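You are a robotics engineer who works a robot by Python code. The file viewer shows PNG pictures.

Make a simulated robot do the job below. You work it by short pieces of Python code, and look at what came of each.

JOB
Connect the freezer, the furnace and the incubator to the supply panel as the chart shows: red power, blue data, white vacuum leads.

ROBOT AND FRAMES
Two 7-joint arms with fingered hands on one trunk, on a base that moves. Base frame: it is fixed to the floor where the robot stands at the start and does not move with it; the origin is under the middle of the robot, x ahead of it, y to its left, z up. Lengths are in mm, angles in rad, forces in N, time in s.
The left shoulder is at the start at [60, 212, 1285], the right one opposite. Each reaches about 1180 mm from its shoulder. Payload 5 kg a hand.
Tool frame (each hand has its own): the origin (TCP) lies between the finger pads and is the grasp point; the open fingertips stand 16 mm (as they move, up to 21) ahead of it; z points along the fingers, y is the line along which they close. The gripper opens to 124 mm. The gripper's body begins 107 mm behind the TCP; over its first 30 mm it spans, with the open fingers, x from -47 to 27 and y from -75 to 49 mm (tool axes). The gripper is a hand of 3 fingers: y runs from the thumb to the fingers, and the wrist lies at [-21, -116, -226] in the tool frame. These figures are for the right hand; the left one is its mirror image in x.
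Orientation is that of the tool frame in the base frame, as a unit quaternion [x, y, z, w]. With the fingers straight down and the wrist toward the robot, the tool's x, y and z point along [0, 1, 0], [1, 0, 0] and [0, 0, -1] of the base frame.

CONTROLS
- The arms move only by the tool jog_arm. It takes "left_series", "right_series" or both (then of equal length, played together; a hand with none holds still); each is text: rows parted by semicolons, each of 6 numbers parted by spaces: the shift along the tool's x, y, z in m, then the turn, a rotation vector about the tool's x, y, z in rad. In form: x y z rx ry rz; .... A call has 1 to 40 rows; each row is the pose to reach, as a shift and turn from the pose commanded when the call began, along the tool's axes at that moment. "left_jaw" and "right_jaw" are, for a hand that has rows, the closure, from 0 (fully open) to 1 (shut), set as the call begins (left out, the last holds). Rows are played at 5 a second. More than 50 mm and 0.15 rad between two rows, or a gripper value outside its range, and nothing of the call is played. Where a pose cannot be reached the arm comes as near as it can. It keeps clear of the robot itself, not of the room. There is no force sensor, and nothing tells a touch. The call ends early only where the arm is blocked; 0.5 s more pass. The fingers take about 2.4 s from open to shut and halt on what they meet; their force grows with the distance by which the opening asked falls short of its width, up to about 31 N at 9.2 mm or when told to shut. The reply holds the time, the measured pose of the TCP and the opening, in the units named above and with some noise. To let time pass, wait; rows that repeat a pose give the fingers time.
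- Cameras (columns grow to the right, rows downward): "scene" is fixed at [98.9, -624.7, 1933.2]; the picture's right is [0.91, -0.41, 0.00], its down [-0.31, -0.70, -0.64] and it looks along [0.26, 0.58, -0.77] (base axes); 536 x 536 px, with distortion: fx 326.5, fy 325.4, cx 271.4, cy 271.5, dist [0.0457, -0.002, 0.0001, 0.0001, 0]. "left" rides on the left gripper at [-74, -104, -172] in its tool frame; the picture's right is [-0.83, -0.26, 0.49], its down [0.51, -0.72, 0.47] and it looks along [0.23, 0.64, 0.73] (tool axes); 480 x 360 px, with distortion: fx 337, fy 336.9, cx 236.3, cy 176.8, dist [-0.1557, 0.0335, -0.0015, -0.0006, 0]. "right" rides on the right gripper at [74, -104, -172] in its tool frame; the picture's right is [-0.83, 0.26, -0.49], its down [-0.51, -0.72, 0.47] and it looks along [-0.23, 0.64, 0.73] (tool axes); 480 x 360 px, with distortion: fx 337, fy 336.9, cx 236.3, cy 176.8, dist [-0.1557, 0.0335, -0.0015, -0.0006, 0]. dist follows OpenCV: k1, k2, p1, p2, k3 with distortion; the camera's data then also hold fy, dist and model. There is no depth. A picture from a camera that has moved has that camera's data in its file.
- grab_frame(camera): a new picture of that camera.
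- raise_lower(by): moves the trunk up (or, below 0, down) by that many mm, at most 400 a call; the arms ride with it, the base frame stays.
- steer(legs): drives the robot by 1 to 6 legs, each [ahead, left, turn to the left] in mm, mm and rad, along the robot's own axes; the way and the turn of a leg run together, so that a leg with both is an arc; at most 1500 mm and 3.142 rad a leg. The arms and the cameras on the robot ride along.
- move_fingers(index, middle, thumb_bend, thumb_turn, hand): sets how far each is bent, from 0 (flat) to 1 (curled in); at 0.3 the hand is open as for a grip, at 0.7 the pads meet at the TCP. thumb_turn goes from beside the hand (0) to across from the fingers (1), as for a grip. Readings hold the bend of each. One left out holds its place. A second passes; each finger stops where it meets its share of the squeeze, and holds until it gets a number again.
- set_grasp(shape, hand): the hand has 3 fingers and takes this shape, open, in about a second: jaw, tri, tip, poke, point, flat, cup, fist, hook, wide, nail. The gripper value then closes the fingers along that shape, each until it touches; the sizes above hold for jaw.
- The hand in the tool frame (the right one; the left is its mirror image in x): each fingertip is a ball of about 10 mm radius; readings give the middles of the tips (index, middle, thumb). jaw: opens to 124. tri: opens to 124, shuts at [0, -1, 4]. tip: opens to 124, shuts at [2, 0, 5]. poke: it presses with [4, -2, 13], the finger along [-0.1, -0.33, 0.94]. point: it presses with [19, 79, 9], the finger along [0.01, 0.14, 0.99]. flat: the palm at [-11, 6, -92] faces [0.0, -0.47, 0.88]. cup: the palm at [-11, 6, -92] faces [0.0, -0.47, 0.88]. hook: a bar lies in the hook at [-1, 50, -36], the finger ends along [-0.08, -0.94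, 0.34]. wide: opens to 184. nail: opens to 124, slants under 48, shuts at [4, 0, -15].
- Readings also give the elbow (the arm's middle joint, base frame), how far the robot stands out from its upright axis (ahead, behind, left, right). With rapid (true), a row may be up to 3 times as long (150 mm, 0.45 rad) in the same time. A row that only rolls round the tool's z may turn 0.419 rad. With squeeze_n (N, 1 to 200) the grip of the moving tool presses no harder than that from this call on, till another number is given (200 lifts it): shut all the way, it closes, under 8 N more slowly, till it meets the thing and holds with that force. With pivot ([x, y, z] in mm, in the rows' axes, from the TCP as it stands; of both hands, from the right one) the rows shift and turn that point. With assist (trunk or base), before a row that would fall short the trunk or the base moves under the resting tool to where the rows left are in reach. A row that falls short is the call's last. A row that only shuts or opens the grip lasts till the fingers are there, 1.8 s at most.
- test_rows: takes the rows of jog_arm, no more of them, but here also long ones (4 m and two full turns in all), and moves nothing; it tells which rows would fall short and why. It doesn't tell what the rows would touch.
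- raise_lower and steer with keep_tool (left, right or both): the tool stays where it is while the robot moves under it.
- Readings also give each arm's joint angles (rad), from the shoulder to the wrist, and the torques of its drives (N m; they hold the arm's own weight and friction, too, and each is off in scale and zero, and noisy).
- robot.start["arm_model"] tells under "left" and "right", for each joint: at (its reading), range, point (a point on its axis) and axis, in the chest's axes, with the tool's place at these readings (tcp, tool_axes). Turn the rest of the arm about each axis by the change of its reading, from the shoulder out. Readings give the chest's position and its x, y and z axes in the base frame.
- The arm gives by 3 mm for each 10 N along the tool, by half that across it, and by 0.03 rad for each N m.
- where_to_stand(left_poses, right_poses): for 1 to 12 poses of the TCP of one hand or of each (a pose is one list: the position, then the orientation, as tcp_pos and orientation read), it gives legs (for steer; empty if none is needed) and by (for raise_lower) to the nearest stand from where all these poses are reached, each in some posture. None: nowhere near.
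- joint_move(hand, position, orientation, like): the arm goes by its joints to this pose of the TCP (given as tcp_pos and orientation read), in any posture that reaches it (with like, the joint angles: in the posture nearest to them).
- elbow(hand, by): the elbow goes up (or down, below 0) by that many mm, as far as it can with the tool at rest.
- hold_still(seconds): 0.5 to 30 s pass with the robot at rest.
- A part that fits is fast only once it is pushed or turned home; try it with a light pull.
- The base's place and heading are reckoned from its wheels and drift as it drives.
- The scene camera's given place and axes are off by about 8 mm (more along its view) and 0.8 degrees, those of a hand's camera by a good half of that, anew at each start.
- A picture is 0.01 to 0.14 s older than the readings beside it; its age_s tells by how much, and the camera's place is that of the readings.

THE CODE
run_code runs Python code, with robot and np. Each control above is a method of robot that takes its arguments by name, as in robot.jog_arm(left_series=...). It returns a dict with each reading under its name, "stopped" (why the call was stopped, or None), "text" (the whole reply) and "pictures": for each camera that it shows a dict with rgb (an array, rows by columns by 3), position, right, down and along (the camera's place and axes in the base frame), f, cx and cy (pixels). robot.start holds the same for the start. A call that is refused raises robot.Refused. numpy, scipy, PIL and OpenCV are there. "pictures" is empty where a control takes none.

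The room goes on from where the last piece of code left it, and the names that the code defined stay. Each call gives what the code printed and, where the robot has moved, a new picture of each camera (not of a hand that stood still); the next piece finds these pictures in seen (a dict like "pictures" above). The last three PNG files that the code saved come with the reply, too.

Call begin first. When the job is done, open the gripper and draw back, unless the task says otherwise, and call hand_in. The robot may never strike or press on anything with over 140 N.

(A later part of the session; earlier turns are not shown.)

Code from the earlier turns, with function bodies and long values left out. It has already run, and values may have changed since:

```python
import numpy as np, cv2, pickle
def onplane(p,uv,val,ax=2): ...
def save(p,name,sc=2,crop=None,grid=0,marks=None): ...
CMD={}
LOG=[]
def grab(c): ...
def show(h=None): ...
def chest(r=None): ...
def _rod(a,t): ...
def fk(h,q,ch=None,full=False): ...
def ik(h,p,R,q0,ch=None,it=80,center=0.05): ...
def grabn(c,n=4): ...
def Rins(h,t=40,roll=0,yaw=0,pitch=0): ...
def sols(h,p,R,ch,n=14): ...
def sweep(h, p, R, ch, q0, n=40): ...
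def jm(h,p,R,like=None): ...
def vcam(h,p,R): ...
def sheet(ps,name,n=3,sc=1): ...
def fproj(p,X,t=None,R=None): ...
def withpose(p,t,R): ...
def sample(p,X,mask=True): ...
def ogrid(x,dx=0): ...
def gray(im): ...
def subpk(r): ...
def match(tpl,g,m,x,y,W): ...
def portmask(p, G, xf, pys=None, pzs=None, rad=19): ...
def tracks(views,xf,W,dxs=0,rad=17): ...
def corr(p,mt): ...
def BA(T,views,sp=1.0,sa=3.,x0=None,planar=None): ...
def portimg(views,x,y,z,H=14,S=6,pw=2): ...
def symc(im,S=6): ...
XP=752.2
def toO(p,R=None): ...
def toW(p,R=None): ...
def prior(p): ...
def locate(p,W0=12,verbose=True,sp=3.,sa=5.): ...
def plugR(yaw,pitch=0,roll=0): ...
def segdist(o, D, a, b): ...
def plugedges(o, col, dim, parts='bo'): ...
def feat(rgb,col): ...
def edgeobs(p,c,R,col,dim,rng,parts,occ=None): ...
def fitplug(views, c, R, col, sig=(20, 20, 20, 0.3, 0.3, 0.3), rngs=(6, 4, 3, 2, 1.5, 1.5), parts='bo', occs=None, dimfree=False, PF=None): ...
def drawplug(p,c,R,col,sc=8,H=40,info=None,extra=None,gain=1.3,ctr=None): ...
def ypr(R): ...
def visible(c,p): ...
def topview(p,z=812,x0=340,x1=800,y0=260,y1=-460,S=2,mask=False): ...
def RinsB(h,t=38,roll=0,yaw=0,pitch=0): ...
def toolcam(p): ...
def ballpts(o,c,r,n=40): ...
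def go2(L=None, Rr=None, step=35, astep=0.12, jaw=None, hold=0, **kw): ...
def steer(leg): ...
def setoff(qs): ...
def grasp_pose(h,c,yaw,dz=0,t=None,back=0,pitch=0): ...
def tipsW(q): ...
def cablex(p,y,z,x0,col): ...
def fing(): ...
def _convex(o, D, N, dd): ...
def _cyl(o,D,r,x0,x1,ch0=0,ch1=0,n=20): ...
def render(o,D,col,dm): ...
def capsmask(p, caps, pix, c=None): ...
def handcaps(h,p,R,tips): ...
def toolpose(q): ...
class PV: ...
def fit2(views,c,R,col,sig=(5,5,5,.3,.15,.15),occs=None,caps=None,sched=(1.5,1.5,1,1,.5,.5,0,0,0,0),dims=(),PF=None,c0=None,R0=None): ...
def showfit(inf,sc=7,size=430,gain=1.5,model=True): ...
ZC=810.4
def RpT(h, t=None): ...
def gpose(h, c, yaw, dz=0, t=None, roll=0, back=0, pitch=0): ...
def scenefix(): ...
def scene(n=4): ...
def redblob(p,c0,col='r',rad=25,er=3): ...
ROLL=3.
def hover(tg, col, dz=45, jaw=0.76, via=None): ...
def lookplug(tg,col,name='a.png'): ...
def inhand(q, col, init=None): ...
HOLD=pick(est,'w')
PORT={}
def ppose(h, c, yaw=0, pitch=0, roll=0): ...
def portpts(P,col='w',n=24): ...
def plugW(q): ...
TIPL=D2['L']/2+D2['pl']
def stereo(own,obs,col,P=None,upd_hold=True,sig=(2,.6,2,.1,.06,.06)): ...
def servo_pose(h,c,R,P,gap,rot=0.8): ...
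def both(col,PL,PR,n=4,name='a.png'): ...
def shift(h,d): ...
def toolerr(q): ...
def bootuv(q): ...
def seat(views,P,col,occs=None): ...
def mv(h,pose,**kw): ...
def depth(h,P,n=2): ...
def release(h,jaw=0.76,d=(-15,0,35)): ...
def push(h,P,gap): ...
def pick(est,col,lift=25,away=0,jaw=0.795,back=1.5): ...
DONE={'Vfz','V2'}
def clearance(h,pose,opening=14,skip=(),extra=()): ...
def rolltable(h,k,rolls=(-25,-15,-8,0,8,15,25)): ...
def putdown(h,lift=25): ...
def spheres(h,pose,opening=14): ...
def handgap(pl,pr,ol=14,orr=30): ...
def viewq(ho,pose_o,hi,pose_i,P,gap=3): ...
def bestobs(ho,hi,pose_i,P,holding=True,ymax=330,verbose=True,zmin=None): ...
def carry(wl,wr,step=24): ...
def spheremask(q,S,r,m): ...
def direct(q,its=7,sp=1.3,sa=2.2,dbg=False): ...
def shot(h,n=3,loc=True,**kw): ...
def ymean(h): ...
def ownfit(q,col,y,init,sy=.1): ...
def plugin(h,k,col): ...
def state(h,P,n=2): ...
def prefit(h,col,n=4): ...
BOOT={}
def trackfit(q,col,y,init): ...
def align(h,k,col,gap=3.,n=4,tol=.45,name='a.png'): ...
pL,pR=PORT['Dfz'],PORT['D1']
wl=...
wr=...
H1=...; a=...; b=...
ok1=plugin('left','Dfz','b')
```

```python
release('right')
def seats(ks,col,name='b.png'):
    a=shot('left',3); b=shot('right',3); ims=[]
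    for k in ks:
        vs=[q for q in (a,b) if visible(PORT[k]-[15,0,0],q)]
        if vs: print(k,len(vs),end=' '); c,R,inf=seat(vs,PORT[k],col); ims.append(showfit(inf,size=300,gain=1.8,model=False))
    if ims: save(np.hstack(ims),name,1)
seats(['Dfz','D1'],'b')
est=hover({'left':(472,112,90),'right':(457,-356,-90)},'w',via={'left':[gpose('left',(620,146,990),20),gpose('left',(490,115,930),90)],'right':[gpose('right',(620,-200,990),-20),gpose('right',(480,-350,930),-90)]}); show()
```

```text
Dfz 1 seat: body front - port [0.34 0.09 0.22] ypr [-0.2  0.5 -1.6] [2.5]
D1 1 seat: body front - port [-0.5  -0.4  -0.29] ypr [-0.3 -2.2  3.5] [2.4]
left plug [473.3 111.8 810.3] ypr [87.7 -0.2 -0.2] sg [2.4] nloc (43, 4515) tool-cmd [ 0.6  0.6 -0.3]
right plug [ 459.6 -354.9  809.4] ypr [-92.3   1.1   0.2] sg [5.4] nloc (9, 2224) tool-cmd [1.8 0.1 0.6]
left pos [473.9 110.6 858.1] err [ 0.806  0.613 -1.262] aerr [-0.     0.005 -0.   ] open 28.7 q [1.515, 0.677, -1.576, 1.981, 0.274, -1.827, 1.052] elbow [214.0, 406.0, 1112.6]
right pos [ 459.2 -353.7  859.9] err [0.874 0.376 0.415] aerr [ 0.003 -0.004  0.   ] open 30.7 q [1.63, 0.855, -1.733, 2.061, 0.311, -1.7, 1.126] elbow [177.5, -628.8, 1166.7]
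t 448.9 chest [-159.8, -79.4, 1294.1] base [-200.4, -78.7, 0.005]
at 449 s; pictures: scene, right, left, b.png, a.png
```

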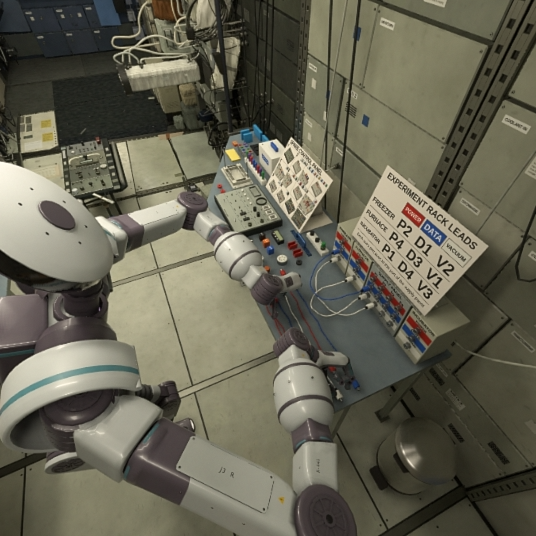

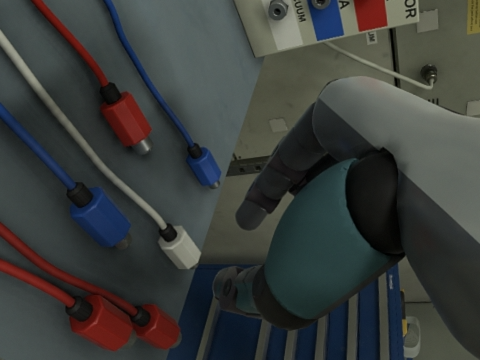

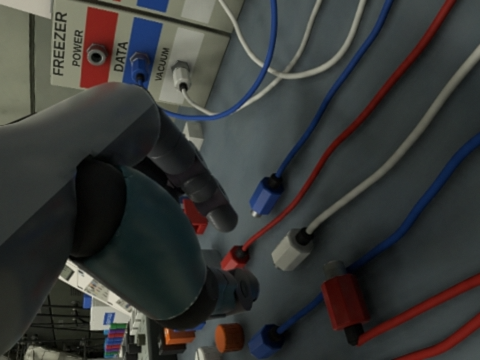

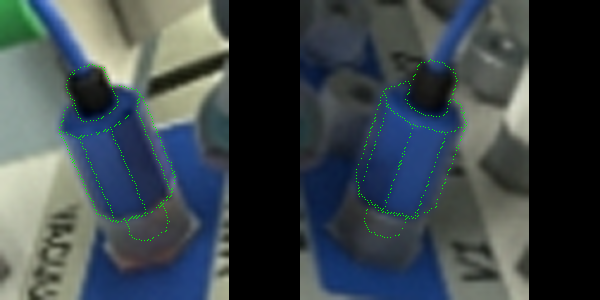

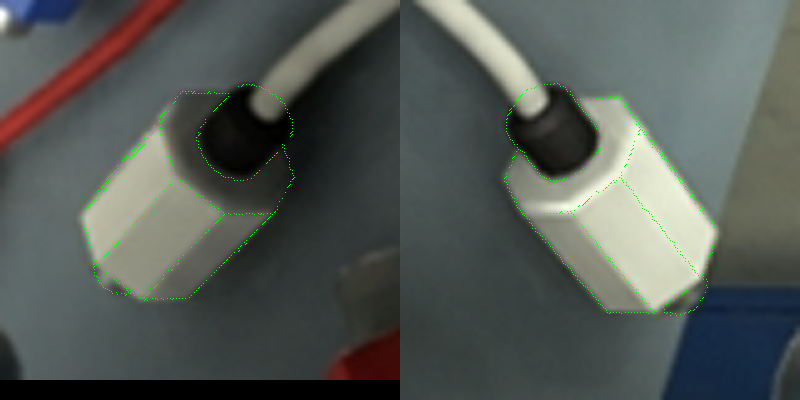

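```python
pick(est,'w',lift=30,jaw=0.795)
im=np.hstack([prefit('left','w'),prefit('right','w')]); save(im,'a.png',1)
rolltable('left','V3',(-8,0,8,12,18)); rolltable('right','Vin',(0,))
```

```text
left before closing: err [-0.4  0.1  1.2] open 26.6
right before closing: err [ 0.6  1.1 -1.2] open 28.0
left open 14.2 [-1.6, 15.5, 4.7] [1.2, -16.3, 3.2] [0.65, 1.0, 0.65, 1.0]
right open 11.4 [4.1, 16.6, 4.9] [-2.9, -16.8, 2.8] [0.65, 0.99, 0.65, 1.0]
left in hand [-1.  -0.8  6.6] ypr [1.4 3.2 2.5] tips in plug [[-2.7, -16.1, 2.5], [-0.8, 17.8, 1.7]] open 14.3 sg [4.2]
right in hand [ 2.1 -1.7  8.5] ypr [-2.7 -0.2 -1.4] tips in plug [[-3.6, 16.4, 3.7], [-1.7, -18.0, 3.9]] open 13.7 sg [3.6]
left prefit [-1.3 -0.2  6.5] [-0.9  1.2  0.4] w 19.2 sg [4.0] boot [245.3 237.3] ys [-1.4]
right prefit [ 3.  -2.5  6.2] [-0.7 -0.7 -4.1] w 18.5 sg [3.2] boot [227.3 234.9] ys [-2.]
left V3 roll -8 [(np.float64(3.0), 'V2'), (np.float64(-0.0), 'V2'), (np.float64(-2.5), 'V2')]
left V3 roll 0 [(np.float64(7.5), 'V2'), (np.float64(3.4), 'V2'), (np.float64(0.8), 'V2')]
left V3 roll 8 [(np.float64(10.3), 'V2'), (np.float64(5.9), 'V2'), (np.float64(3.3), 'V2')]
left V3 roll 12 [(np.float64(11.4), 'V2'), (np.float64(6.9), 'V2'), (np.float64(4.2), 'V2')]
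left V3 roll 18 [(np.float64(12.6), 'V2'), (np.float64(8.3), 'V2'), (np.float64(5.8), 'V2')]
right Vin roll 0 [(np.float64(12.5), 'Din'), (np.float64(12.5), 'Din'), (np.float64(12.5), 'Din')]
at 456 s; pictures: scene, right, left, b.png, a.png
```

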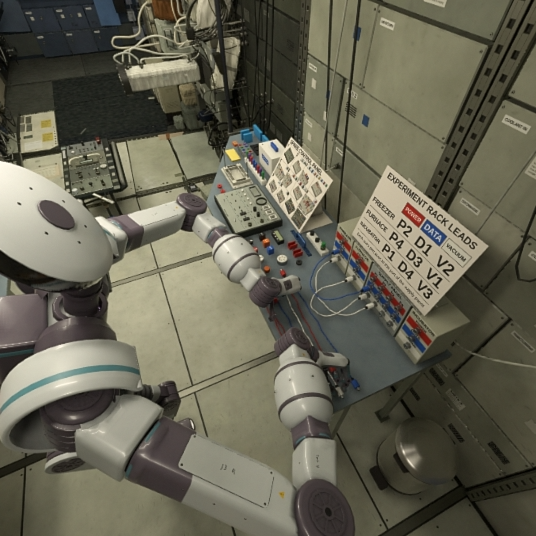

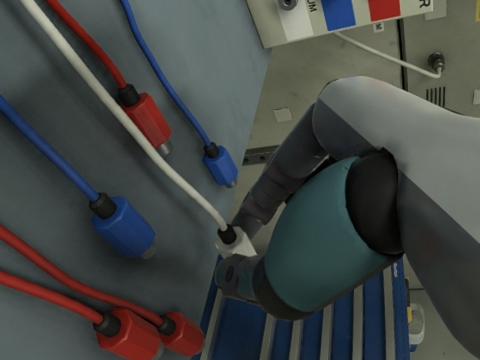

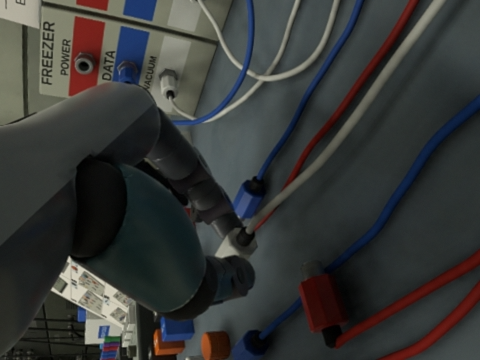

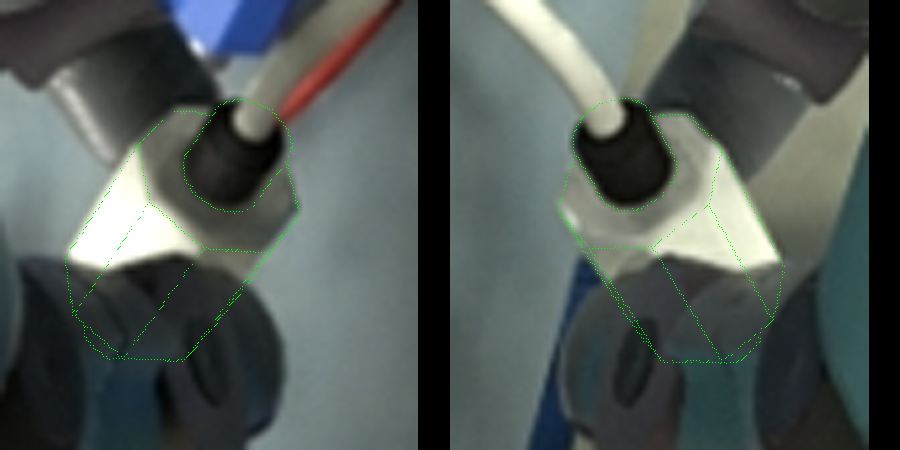

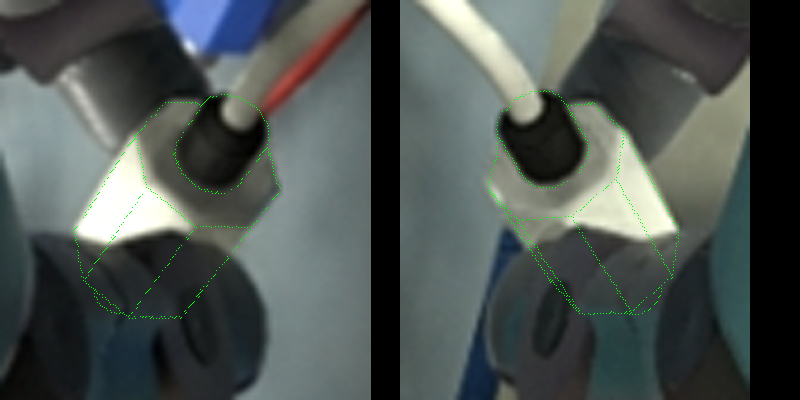

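```python
pL,pR=PORT['V3'],PORT['Vin']
wl=[ppose('left',(475,95,920),88),ppose('left',(570,-60,1000),40),ppose('left',(680,-168,975),0,0,7),ppose('left',(700,-168,905),0,0,7)]
wr=[ppose('right',(470,-350,920),-88),ppose('right',(570,-390,1000),-45),ppose('right',(680,-405,975),0),ppose('right',(700,-405,905),0)]
if carry(wl,wr):
    im=np.hstack([prefit('left','w'),prefit('right','w')]); save(im,'b.png',1)
    go2([ppose('left',pL-[TIPL+12,0,0],0,0,7)],[ppose('right',(715,-405,860),0)],step=15,hold=3); fing(); print(handgap(CMD['left'],CMD['right'])); show()
    H0=dict(HOLD); o,a,b=both('w',pL,plugW(shot('right',1))[0]+[30,0,0]); H1=dict(HOLD); HOLD.update(H0)
```

```text
left prefit [-1.4 -0.1  5.4] [-0.2  1.7  1.1] w 18.8 sg [1.5] boot [243.6 236.5] ys [-1.1 -1.4]
right prefit [ 2.  -2.7  6.7] [ 0.8  1.4 -1.6] w 19.1 sg [2.4] boot [227.4 237.4] ys [-2.4 -2. ]
left open 15.8 [-1.6, 16.2, 5.5] [0.0, -18.3, 3.1] [0.65, 1.0, 0.65, 1.0]
right open 12.1 [1.8, 14.1, 4.6] [-0.9, -18.8, 2.9] [0.65, 1.0, 0.65, 1.0]
117.0
left pos [ 715.3 -167.9  857.6] err [-0.294  0.916  0.218] aerr [-0.001 -0.005 -0.005] open 15.8 q [1.728, 0.326, -1.682, 1.204, 1.367, -0.482, -0.855] elbow [308.4, 254.0, 1172.6]
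right pos [ 713.2 -404.3  865.5] err [-0.016 -1.286 -1.291] aerr [ 0.003 -0.007 -0.006] open 12.1 q [1.651, 0.862, -1.569, 1.166, 2.368, -0.621, -2.005] elbow [180.6, -630.2, 1183.8]
t 467.0 chest [-159.7, -77.9, 1294.6] base [-200.4, -78.8, 0.005]
left in tool [-1.09  0.48  7.18] turn [ 1.  -1.7 -1.1] ypr W [ 0.8 -1.5  5.8] tip-port [-10.34   0.6   -1.46] sg [1.5, 2.6] nloc [(0, 1946), (27, 1618)]
right in tool [ 1.75 -2.11  7.63] turn [ 0.3 -0.1 -0. ] ypr W [-0.   0.4  0.1] tip-port [-6.27  0.56 -0.32] sg [2.2, 1.5] nloc [(27, 1618), (0, 1946)]
at 467 s; pictures: scene, right, left, b.png, a.png
```

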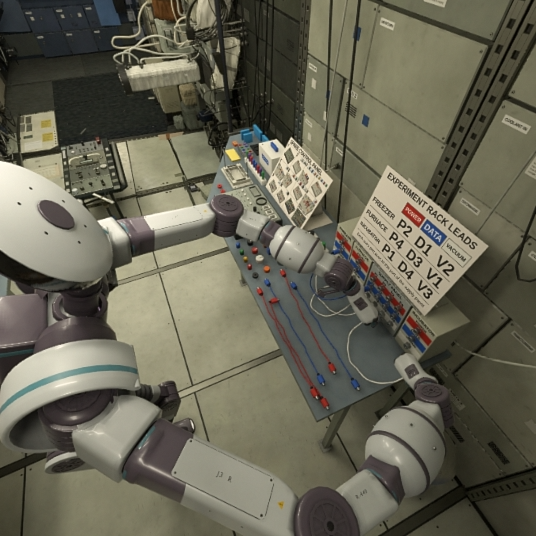

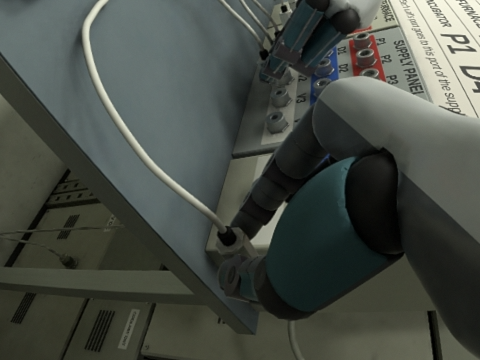

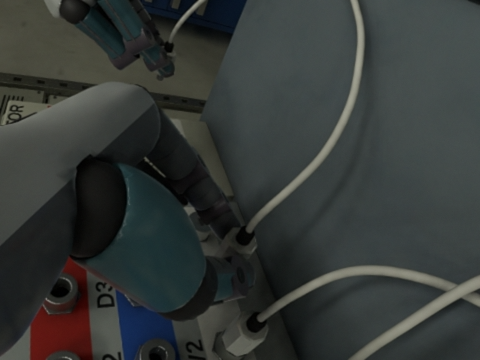

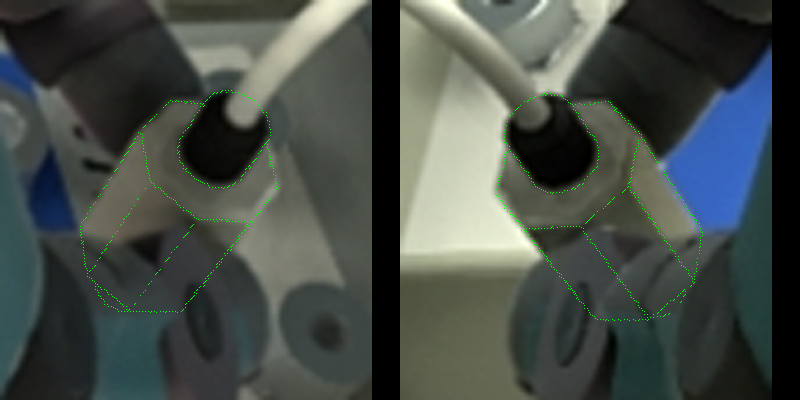

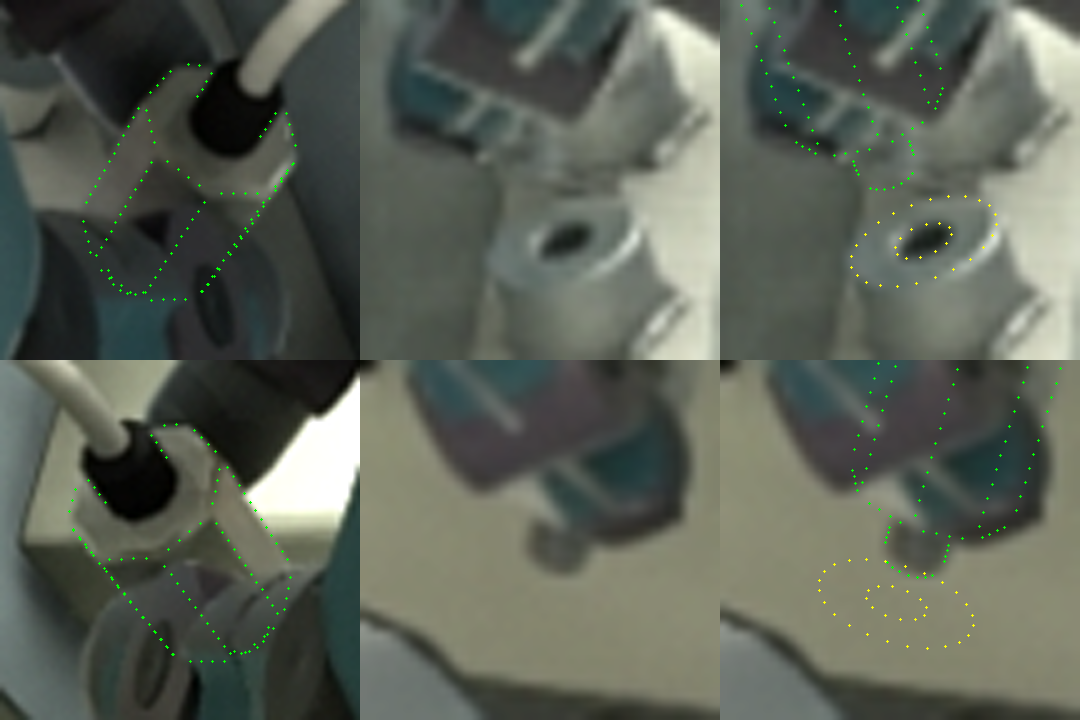

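```python
HOLD.update(H1); BOOT['left']=bootuv(a); BOOT['right']=bootuv(b)
ok1=plugin('left','V3','w'); print(ok1)
if ok1:
    release('left',jaw=0.785)
    mv('left',ppose('left',(705,-110,960),0),step=20,hold=1)
    go2(None,[ppose('right',(705,-340,860),0),ppose('right',pR-[TIPL+10,0,0],0)],step=18,hold=3); print(handgap(CMD['left'],CMD['right'],30,14))
    ok2=plugin('right','Vin','w'); print(ok2)
```

```text
left V3 in tool [-1.2  0.5  7.1] [-0.2 -0.1  0.9] boot moved [-0.  0.] W [ 0.6 -1.6  6.6] tip-port [-10.49   0.56  -1.46] n (0, 1946) sd [0.28 0.2  0.16] sg [1.5] open 15.8
left V3 in tool [-1.2  0.5  7.2] [-0.1 -0.1  1.2] boot moved [0.  0.1] W [ 0.3 -0.3  7.1] tip-port [-3.08 -0.26 -0.12] n (1, 1950) sd [0.28 0.19 0.15] sg [1.5] open 15.6
   left tip-port [ 2.7  0.2 -0. ] toolerr [-1.   0.9  0.6] boot [243.5 237.3] open 13.5 tq [48.43, -0.95, 17.33, 1.08] n (2, 1994)
   left tip-port [ 6.8 -0.3  0.7] toolerr [-3.9  0.4  1.2] boot [244.6 235.8] open 13.2 tq [49.72, 1.22, 17.63, -2.11] n (2, 2008)
   left tip-port [11.9 -0.7  0.9] toolerr [-4.8 -0.   1.5] boot [245. 235.] open 13.3 tq [50.9, 2.22, 18.9, -3.0] n (2, 2222)
   left tip-port [ 9.9  0.6 -0.4] toolerr [2.1 1.2 0. ] boot [243.2 237.3] open 12.7 tq [44.51, -1.39, 15.62, 5.26] n (2, 2185)
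pull: gave 2.01 OK
   left tip-port [11.7 -0.5  0.3] toolerr [-4.   0.2  0.9] boot [244.8 235.4] open 13.6 tq [50.63, -0.1, 17.93, -1.55] n (2, 2275)
seated: centre-port [ 0.21 -0.54  0.02] [-0.  -0.9  7.2]
True
106.0
right Vin in tool [ 1.5 -2.1  8. ] [ 0.1  0.1 -0.3] boot moved [-0.2  0.5] W [ 0.   0.4 -0.3] tip-port [-8.95 -0.57  2.05] n (22, 3195) sd [0.21 0.1  0.12] sg [2.9] open 13.9
right Vin in tool [ 1.6 -2.1  7.9] [ 0.1  0.1 -0.2] boot moved [-0.2  0.6] W [ 0.  -0.1  0. ] tip-port [-3.09  0.54 -0.82] n (25, 3336) sd [0.19 0.09 0.11] sg [2.9] open 14.0
right Vin in tool [ 1.2 -2.1  8.1] [ 0.3  0.2 -1.3] boot moved [0.1 1. ] W [ 0.2  0.  -1. ] tip-port [-2.56  0.55 -0.66] n (23, 3274) sd [0.2  0.09 0.11] sg [2.7] open 13.9
right Vin in tool [ 1.2 -2.1  8.1] [ 0.3  0.3 -1.3] boot moved [0.1 1.1] W [ 0.2  0.1 -1.1] tip-port [-2.48  0.55  0.35] n (24, 3323) sd [0.2  0.1  0.11] sg [2.9] open 13.9
   right tip-port [ 2.7 -0.6  0.2] toolerr [-0.2 -0.4  1. ] boot [227.4 239.8] open 12.2 tq [45.32, 7.18, 14.92, 2.94] n (28, 3694)
   right tip-port [ 6.9 -0.2  1. ] toolerr [-3.   0.1  2. ] boot [227.1 238.7] open 12.1 tq [48.27, 6.07, 16.81, -0.8] n (30, 3969)
   right tip-port [11.6  0.2  0.7] toolerr [-4.3  0.5  1.7] boot [226.2 238.3] open 12.1 tq [50.23, 6.41, 17.16, -1.34] n (34, 4185)
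   right tip-port [10.3 -0.3  0.2] toolerr [3.4 0.1 1. ] boot [227.5 239.3] open 11.7 tq [42.88, 7.51, 13.63, 2.82] n (35, 4107)
pull: gave 1.25 OK
   right tip-port [11.6  0.2  0.4] toolerr [-3.2  0.5  1.4] boot [226.1 237.5] open 11.7 tq [47.75, 5.91, 16.63, -0.15] n (32, 4200)
seated: centre-port [-0.17  0.41  0.09] [ 0.4 -1.2 -0.4]
True
at 499 s; pictures: scene, right, left, a.png
```

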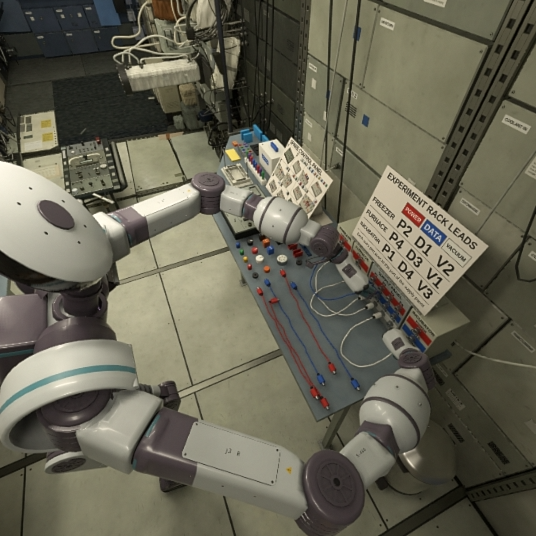

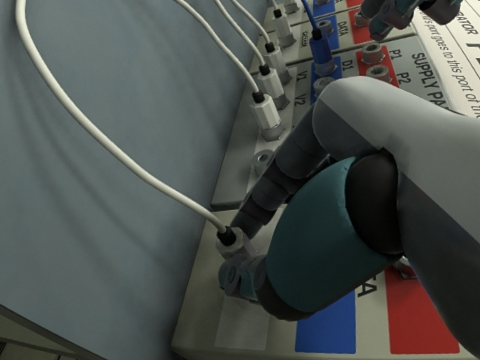

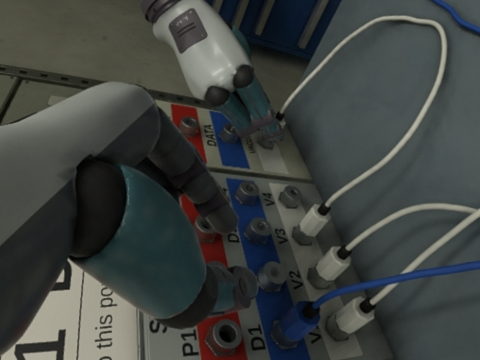

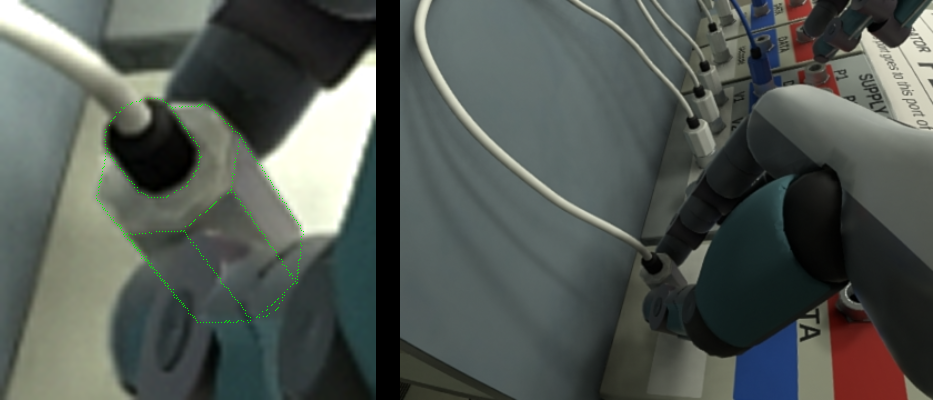

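```python
release('right')
seats(['V3','Vin'],'w')
go2([gpose('left',(620,-60,1010),20),gpose('left',(540,130,960),90)],[gpose('right',(640,-380,980),0),gpose('right',(600,-520,1050),-20)],hold=2); show()
sc=scene(4); save(topview(sc,808),'a.png',1); q=shot('left'); save(topview(q,806,mask=True,x0=350,x1=650,y0=260,y1=-60,S=3.5),'c.png',1)
```

```text
V3 2 seat: body front - port [-0.27 -0.18  0.21] ypr [-0.7  0.6  7. ] [4.0, 4.2]
Vin 1 seat: body front - port [-0.36 -0.36  0.01] ypr [-0.5 -0.7 -1.2] [4.3]
left pos [540.7 128.6 963.2] err [-0.6    0.608 -0.725] aerr [-0.004 -0.002 -0.004] open 26.6 q [1.691, 0.686, -1.508, 1.904, 0.473, -1.794, 0.899] elbow [237.4, 411.9, 1178.7]
right pos [ 598.6 -519.  1053.7] err [-0.283 -0.466 -0.339] aerr [ 0.003 -0.004 -0.003] open 32.2 q [2.264, 1.258, -2.026, 1.719, 1.794, -0.499, -1.117] elbow [33.7, -737.5, 1323.8]
t 507.3 chest [-160.4, -79.5, 1294.3] base [-200.3, -78.8, 0.005]
at 507 s; pictures: scene, right, left, b.png, a.png, c.png
```

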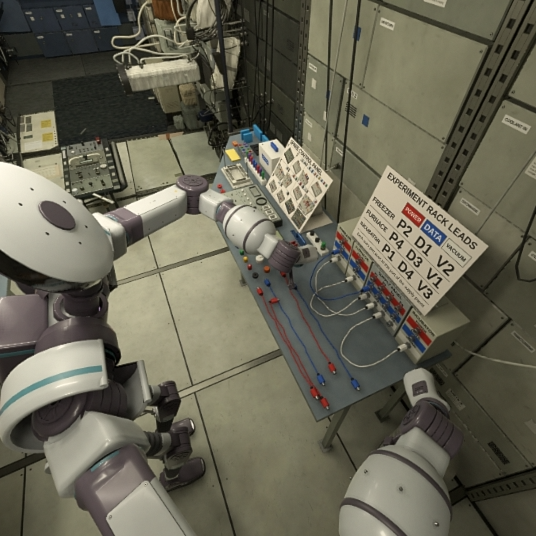

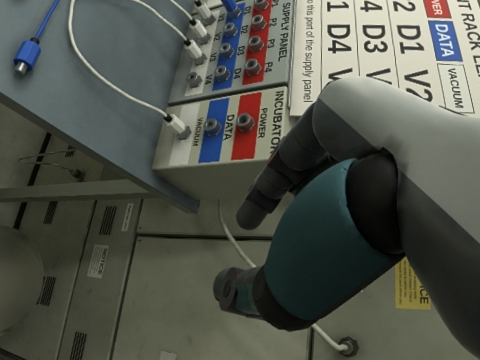

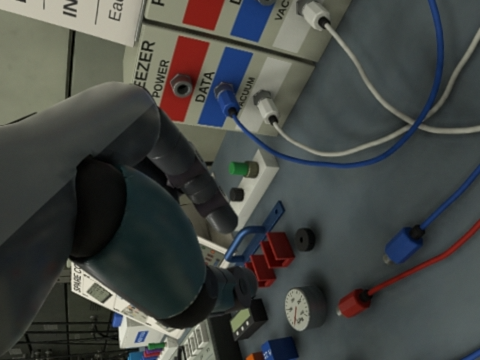

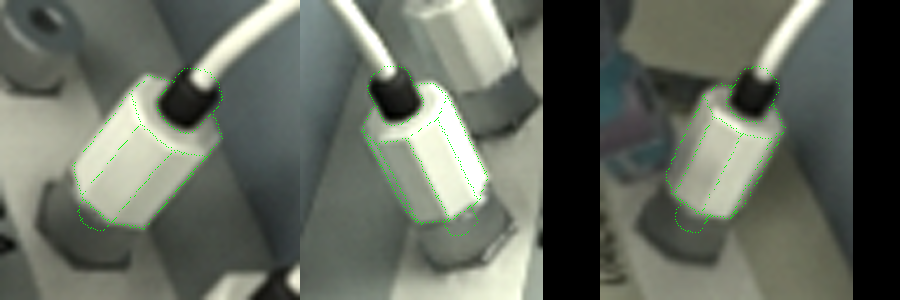

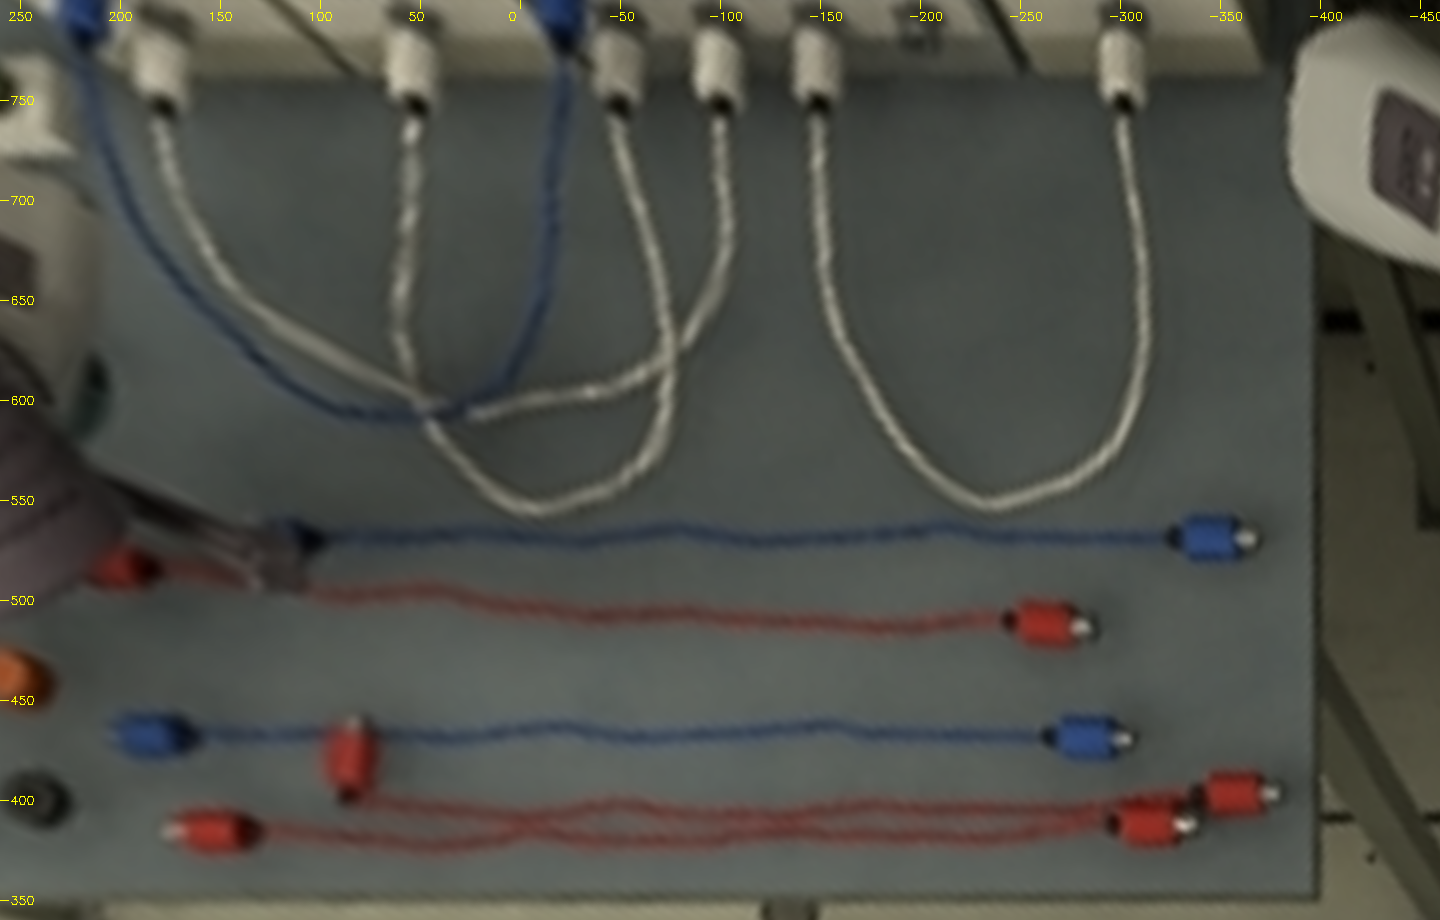

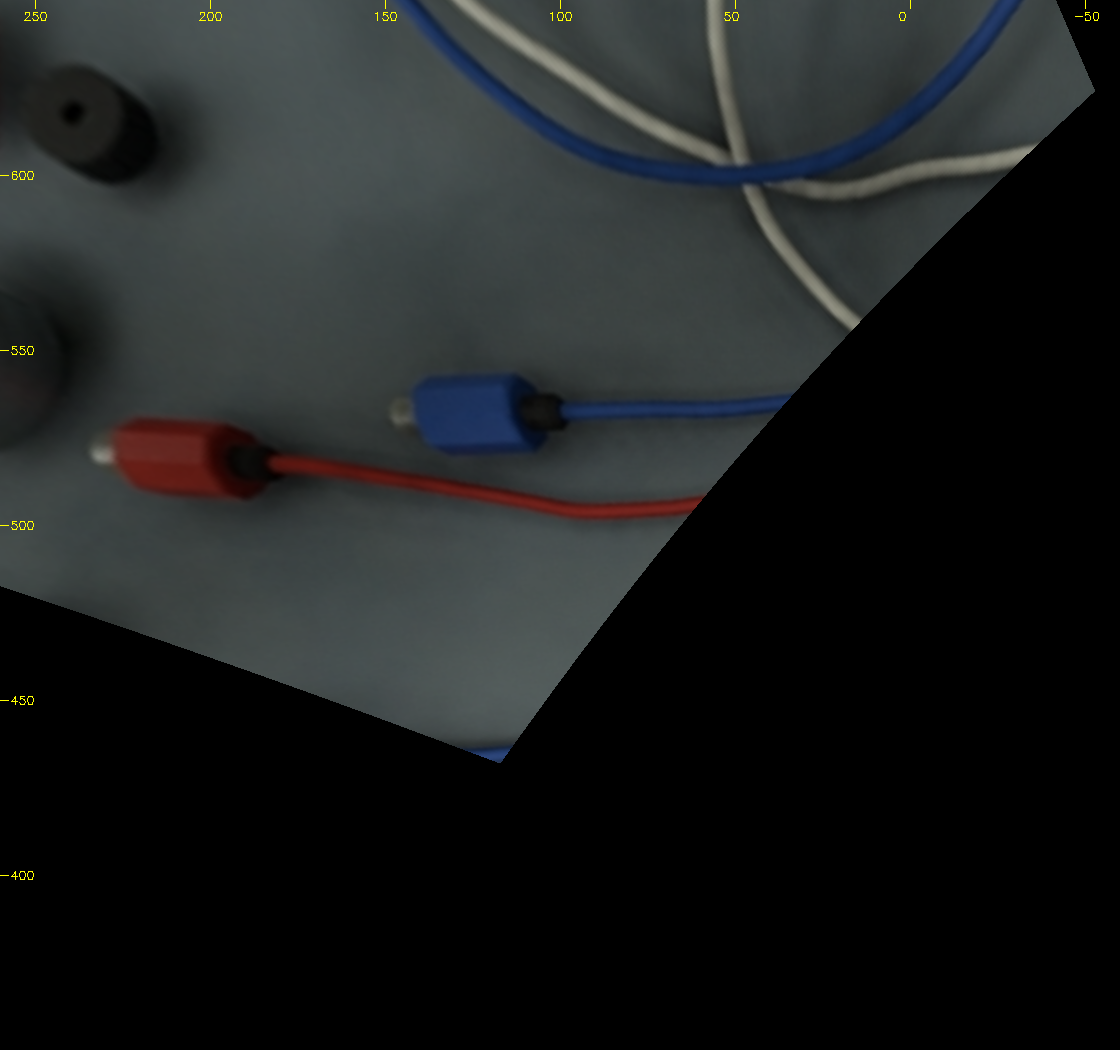

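```python
est=hover({'left':(517,200,88)},'r')
c,yaw,e=est['left']
if np.hypot(c[0]-517,c[1]-200)<6:
    pick(est,'r',lift=12,jaw=0.78)
    mv('left',gpose('left',(476,190,ZC),95,12,roll=ROLL),step=10,hold=1)
    putdown('left',12)
    est=hover({'left':(530,118,90),'right':(530,-348,-90)},'b',via={'left':[gpose('left',(500,160,ZC),90,60)],'right':[gpose('right',(540,-380,950),-90)]})
```

```text
left plug [517.6 201.3 810.6] ypr [85.6 -1.7  1. ] sg [3.6] nloc (17, 3272) tool-cmd [0.3 1.2 0.8]
left before closing: err [-0.9  0.4 -0.9] open 26.9
left open 12.5 [-3.8, 15.3, 5.0] [0.3, -17.9, 2.4] [0.66, 1.0, 0.65, 1.0]
right open 32.2 [1.3, 25.0, 4.8] [0.2, -25.8, 3.5] [0.59, 0.93, 0.6, 1.0]
left in hand [-2.  -1.8  4.9] ypr [-2.2  1.5 -4.2] tips in plug [[-0.7, -17.1, -1.5], [0.2, 17.0, 3.4]] open 12.0 sg [2.1]
left plug [529.5 119.3 810.6] ypr [91.6 -1.3  1.8] sg [2.1] nloc (37, 4954) tool-cmd [-1.4 -0.2  0.4]
right plug [ 531.  -346.4  810.3] ypr [-89.9   0.4  -0.9] sg [2.6] nloc (26, 4675) tool-cmd [ 1.2 -0.7  0.8]
at 526 s; pictures: scene, right, left, b.png, a.png
```

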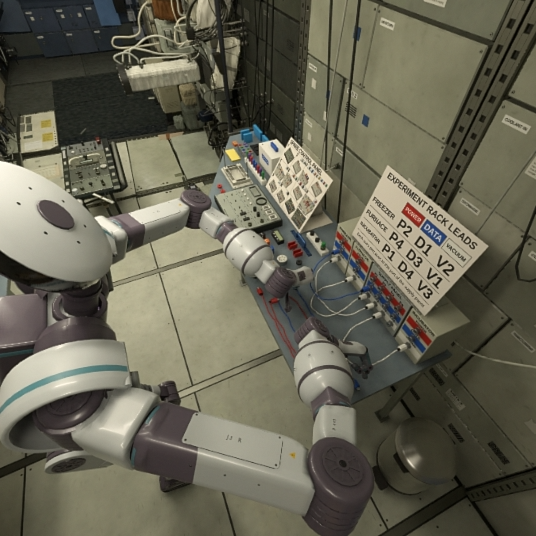

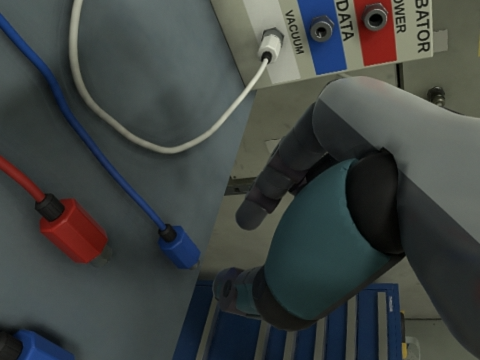

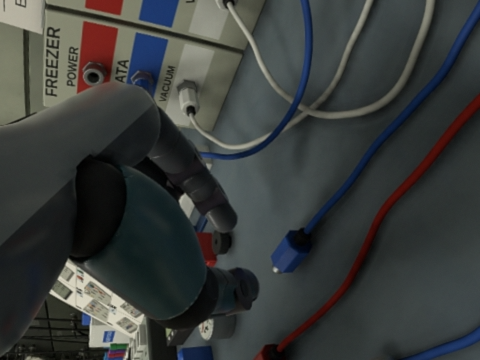

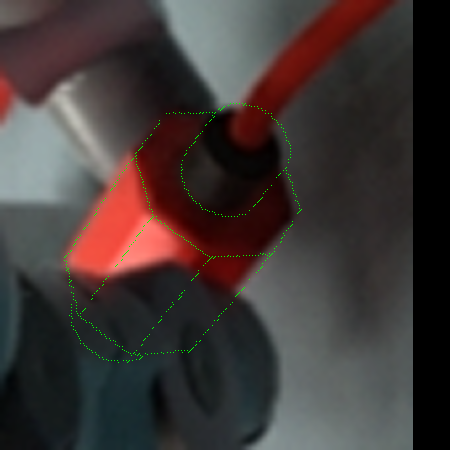

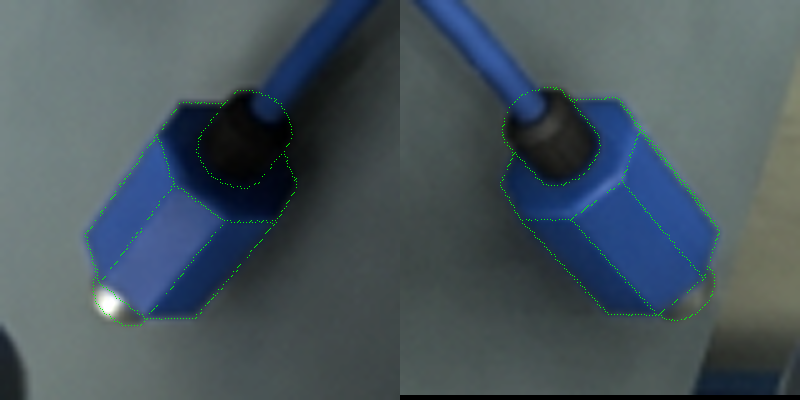

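```python
q=[p for p in LOG if p['cam']=='left'][-1]; print('red cable at',onplane(prior(q),(345,285),803))
def bring(kl,kr,col,yl=None,yr=None,rl=0,rr=0,zc=None):
    pL,pR=PORT[kl],PORT[kr]; yl=pL[1] if yl is None else yl; yr=pR[1] if yr is None else yr; z=pL[2]; zc=zc or max(1010,z+80)
    cl,Rl=plugW(prior(grabn('left',1))); cr,Rr=plugW(prior(grabn('right',1))); d=(cl-cr); d/=np.linalg.norm(d)
    l1=cl-d*12; r1=cr+d*12; l1[2]=r1[2]=925
    wl=[ppose('left',l1,88),ppose('left',(580,(l1[1]+2*yl)/3,zc),40),ppose('left',(680,yl,zc-15),0,0,rl),ppose('left',(692,yl,z+25),0,0,rl)]
    wr=[ppose('right',r1,-88),ppose('right',(580,(r1[1]+2*yr)/3,zc),-45),ppose('right',(680,yr,zc-15),0,0,rr),ppose('right',(692,yr,z+25),0,0,rr)]
    print('gaps',[handgap(a,b,14,14) for a,b in zip(wl,wr)])
    if not carry(wl,wr): return False
    save(np.hstack([prefit('left',col),prefit('right',col)]),'b.png',1)
    fl=ppose('left',(XP-TIPL-12,yl,z),0,0,rl); fr=ppose('right',(XP-TIPL-12,yr,z),0,0,rr); print('clear',clearance('left',fl),clearance('right',fr),handgap(fl,fr,14,14))
    go2([fl],[fr],step=15,hold=3); fing()
    H0=dict(HOLD); o,a,b=both(col,np.array([XP,yl,z]),np.array([XP,yr,z]))
    for h,q in (('left',a),('right',b)): BOOT[h]=bootuv(q)
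    return H0
if pick(est,'b',lift=30,jaw=0.78): H0=bring('Dfu','D3','b')
```

```text
red cable at [487.447  91.508 803.   ]
left before closing: err [-0.4  0.7  0.5] open 28.1
right before closing: err [ 0.9 -0.1  0.2] open 24.8
left open 14.3 [-4.1, 14.4, 4.8] [2.0, -16.7, 3.6] [0.67, 1.0, 0.64, 1.0]
right open 9.7 [3.3, 14.6, 5.4] [-3.1, -16.9, 2.8] [0.65, 1.0, 0.66, 1.0]
left in hand [-2.  -1.   6.6] ypr [ 3.5 -0.1 -4.3] tips in plug [[-2.2, -16.3, 0.6], [-0.6, 17.6, 3.4]] open 15.3 sg [2.2]
right in hand [ 1.9 -1.8  8.9] ypr [-2.6 -0.6 -1.3] tips in plug [[-4.0, 16.0, 3.1], [-1.5, -17.9, 2.6]] open 11.1 sg [1.8]
gaps [np.float64(55.0), np.float64(98.0), np.float64(80.0), np.float64(80.0)]
left prefit [-0.8 -0.4  7.2] [1.  1.3 0.9] w 19.4 sg [1.5] boot [243.8 238. ] ys [-0.8 -1.6]
right prefit [ 2.1 -2.5  7.1] [ 0.7 -0.7 -1.2] w 19.2 sg [1.5] boot [228.1 237.1] ys [-1.7 -2.4]
clear (np.float64(26.5), 'Dfu') (np.float64(25.5), 'D3') 83.0
left open 16.0 [-2.8, 16.4, 5.0] [0.2, -18.0, 3.6] [0.65, 1.0, 0.64, 1.0]
right open 10.5 [3.0, 15.9, 5.7] [-1.1, -18.6, 4.2] [0.65, 1.0, 0.66, 1.0]
left in tool [-1.01 -0.54  6.57] turn [-1.  -0.7 -0.5] ypr W [-1.2 -0.5 -0.6] tip-port [-12.02   0.9    0.98] sg [1.5, 2.5] nloc [(11, 4067), (18, 3992)]
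right in tool [ 1.22 -2.    8.01] turn [-0.1  1.3 -0.5] ypr W [-0.3  1.6 -0.6] tip-port [-9.33  0.58  2.51] sg [1.5, 1.5] nloc [(18, 3992), (11, 4067)]
at 543 s; pictures: scene, right, left, b.png, a.png
```

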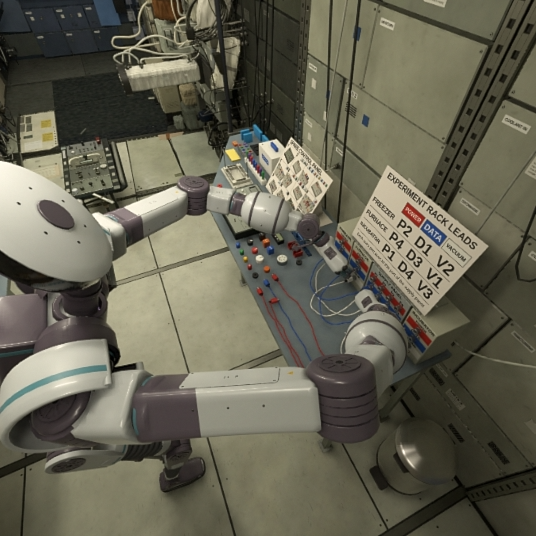

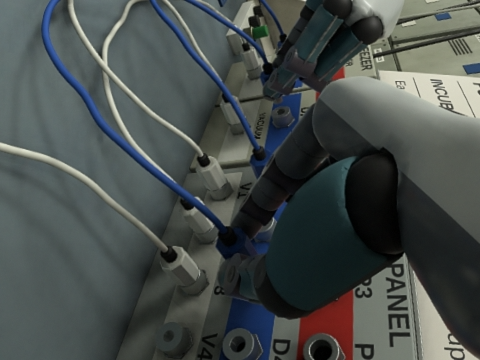

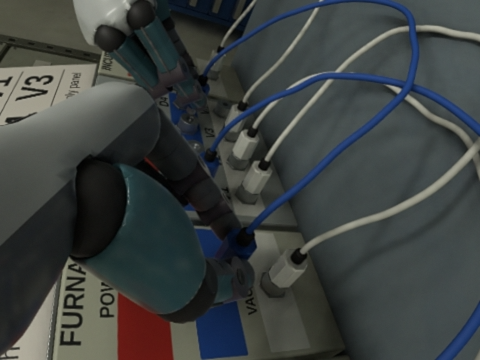

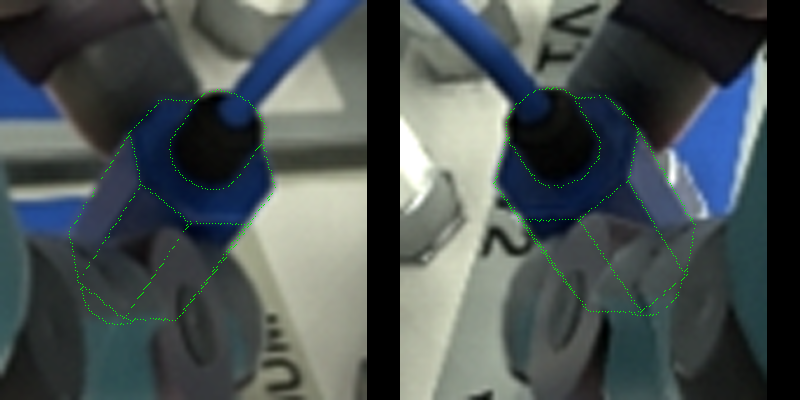

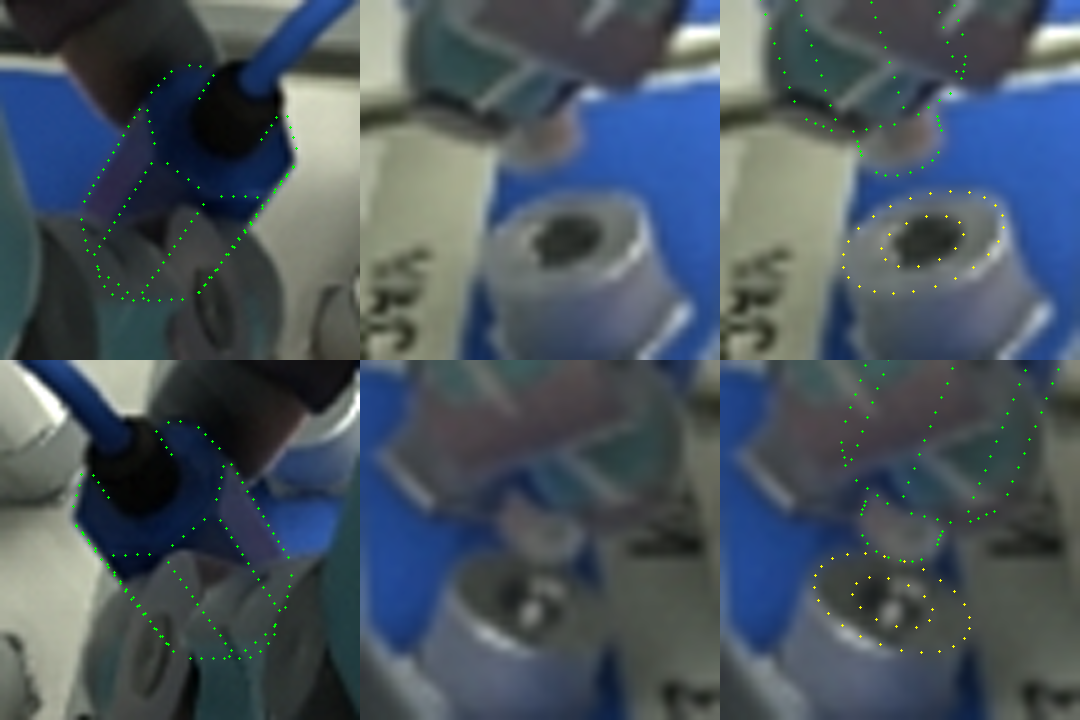

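```python
ok1=plugin('right','D3','b'); print(ok1)
if ok1:
    release('right')
    ok2=plugin('left','Dfu','b'); print(ok2)
    if ok2: release('left'); seats(['Dfu','D3'],'b')
```

```text
right D3 in tool [ 1.3 -2.   8. ] [-0.1 -0.  -0.3] boot moved [0. 0.] W [-0.4  1.5 -0.9] tip-port [-9.42  0.57  2.43] n (18, 3986) sd [0.12 0.07 0.09] sg [1.5] open 10.5
right D3 in tool [ 1.4 -2.   8.1] [-0.1 -0.1 -0. ] boot moved [-0.   0.2] W [ 0.1 -0.  -0.4] tip-port [-2.75  0.33 -0.08] n (20, 3912) sd [0.12 0.06 0.08] sg [1.5] open 10.4
   right tip-port [ 3.4 -3.6  0.1] toolerr [ 1.  -3.4  2.2] boot [227.6 239.8] open 9.6 tq [47.7, -0.81, 12.96, -6.56] n (5, 4478)
   right tip-port [7.3 1.3 0.1] toolerr [-2.1  1.4  2.2] boot [225.4 238.5] open 8.6 tq [50.78, 2.85, 12.04, -10.81] n (26, 4288)
   right tip-port [12.1  1.3  0.7] toolerr [-3.3  1.3  2.9] boot [225.6 236.4] open 9.3 tq [51.85, 2.84, 11.01, -12.5] n (26, 4905)
   right tip-port [ 9.6 -0.6 -1.1] toolerr [ 3.2 -0.5  1. ] boot [227.7 238.4] open 8.6 tq [46.63, 2.22, 10.72, -4.92] n (23, 4528)
pull: gave 2.46 LOOSE
   right tip-port [11.7  0.4  0. ] toolerr [-2.7  0.5  2.2] boot [226.6 236. ] open 10.0 tq [50.91, 2.18, 12.32, -12.11] n (23, 4809)
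False
at 556 s; pictures: scene, right, a.png
```

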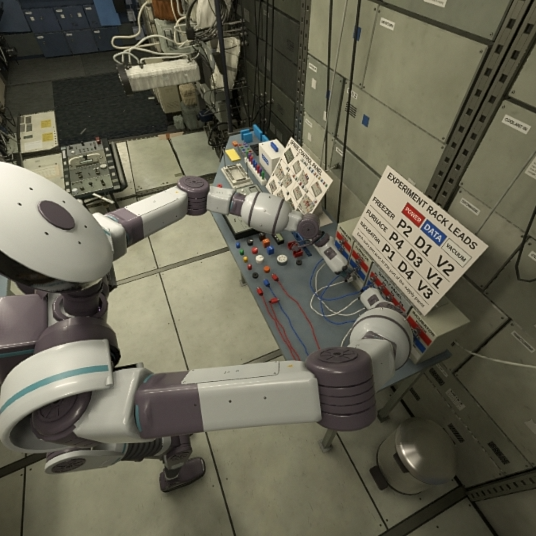

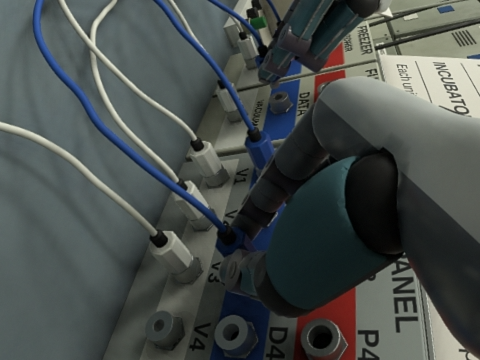

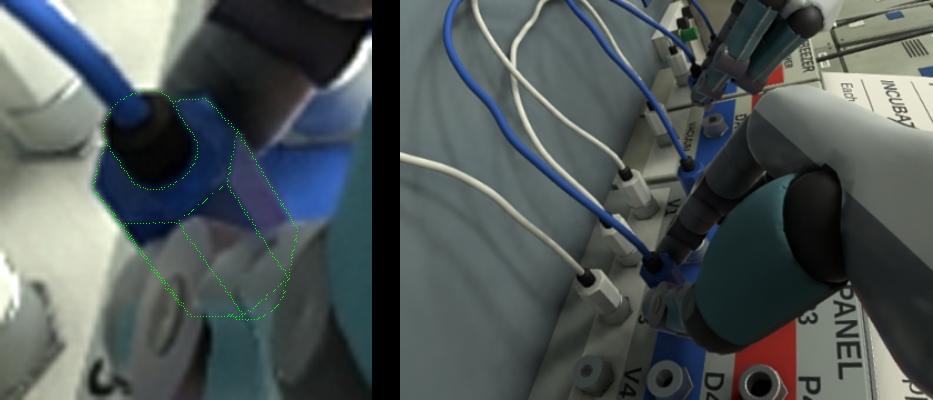

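```python
DONE.add('D3'); release('right'); seats(['D3'],'b')
```

```text
at 560 s; pictures: scene, right
```

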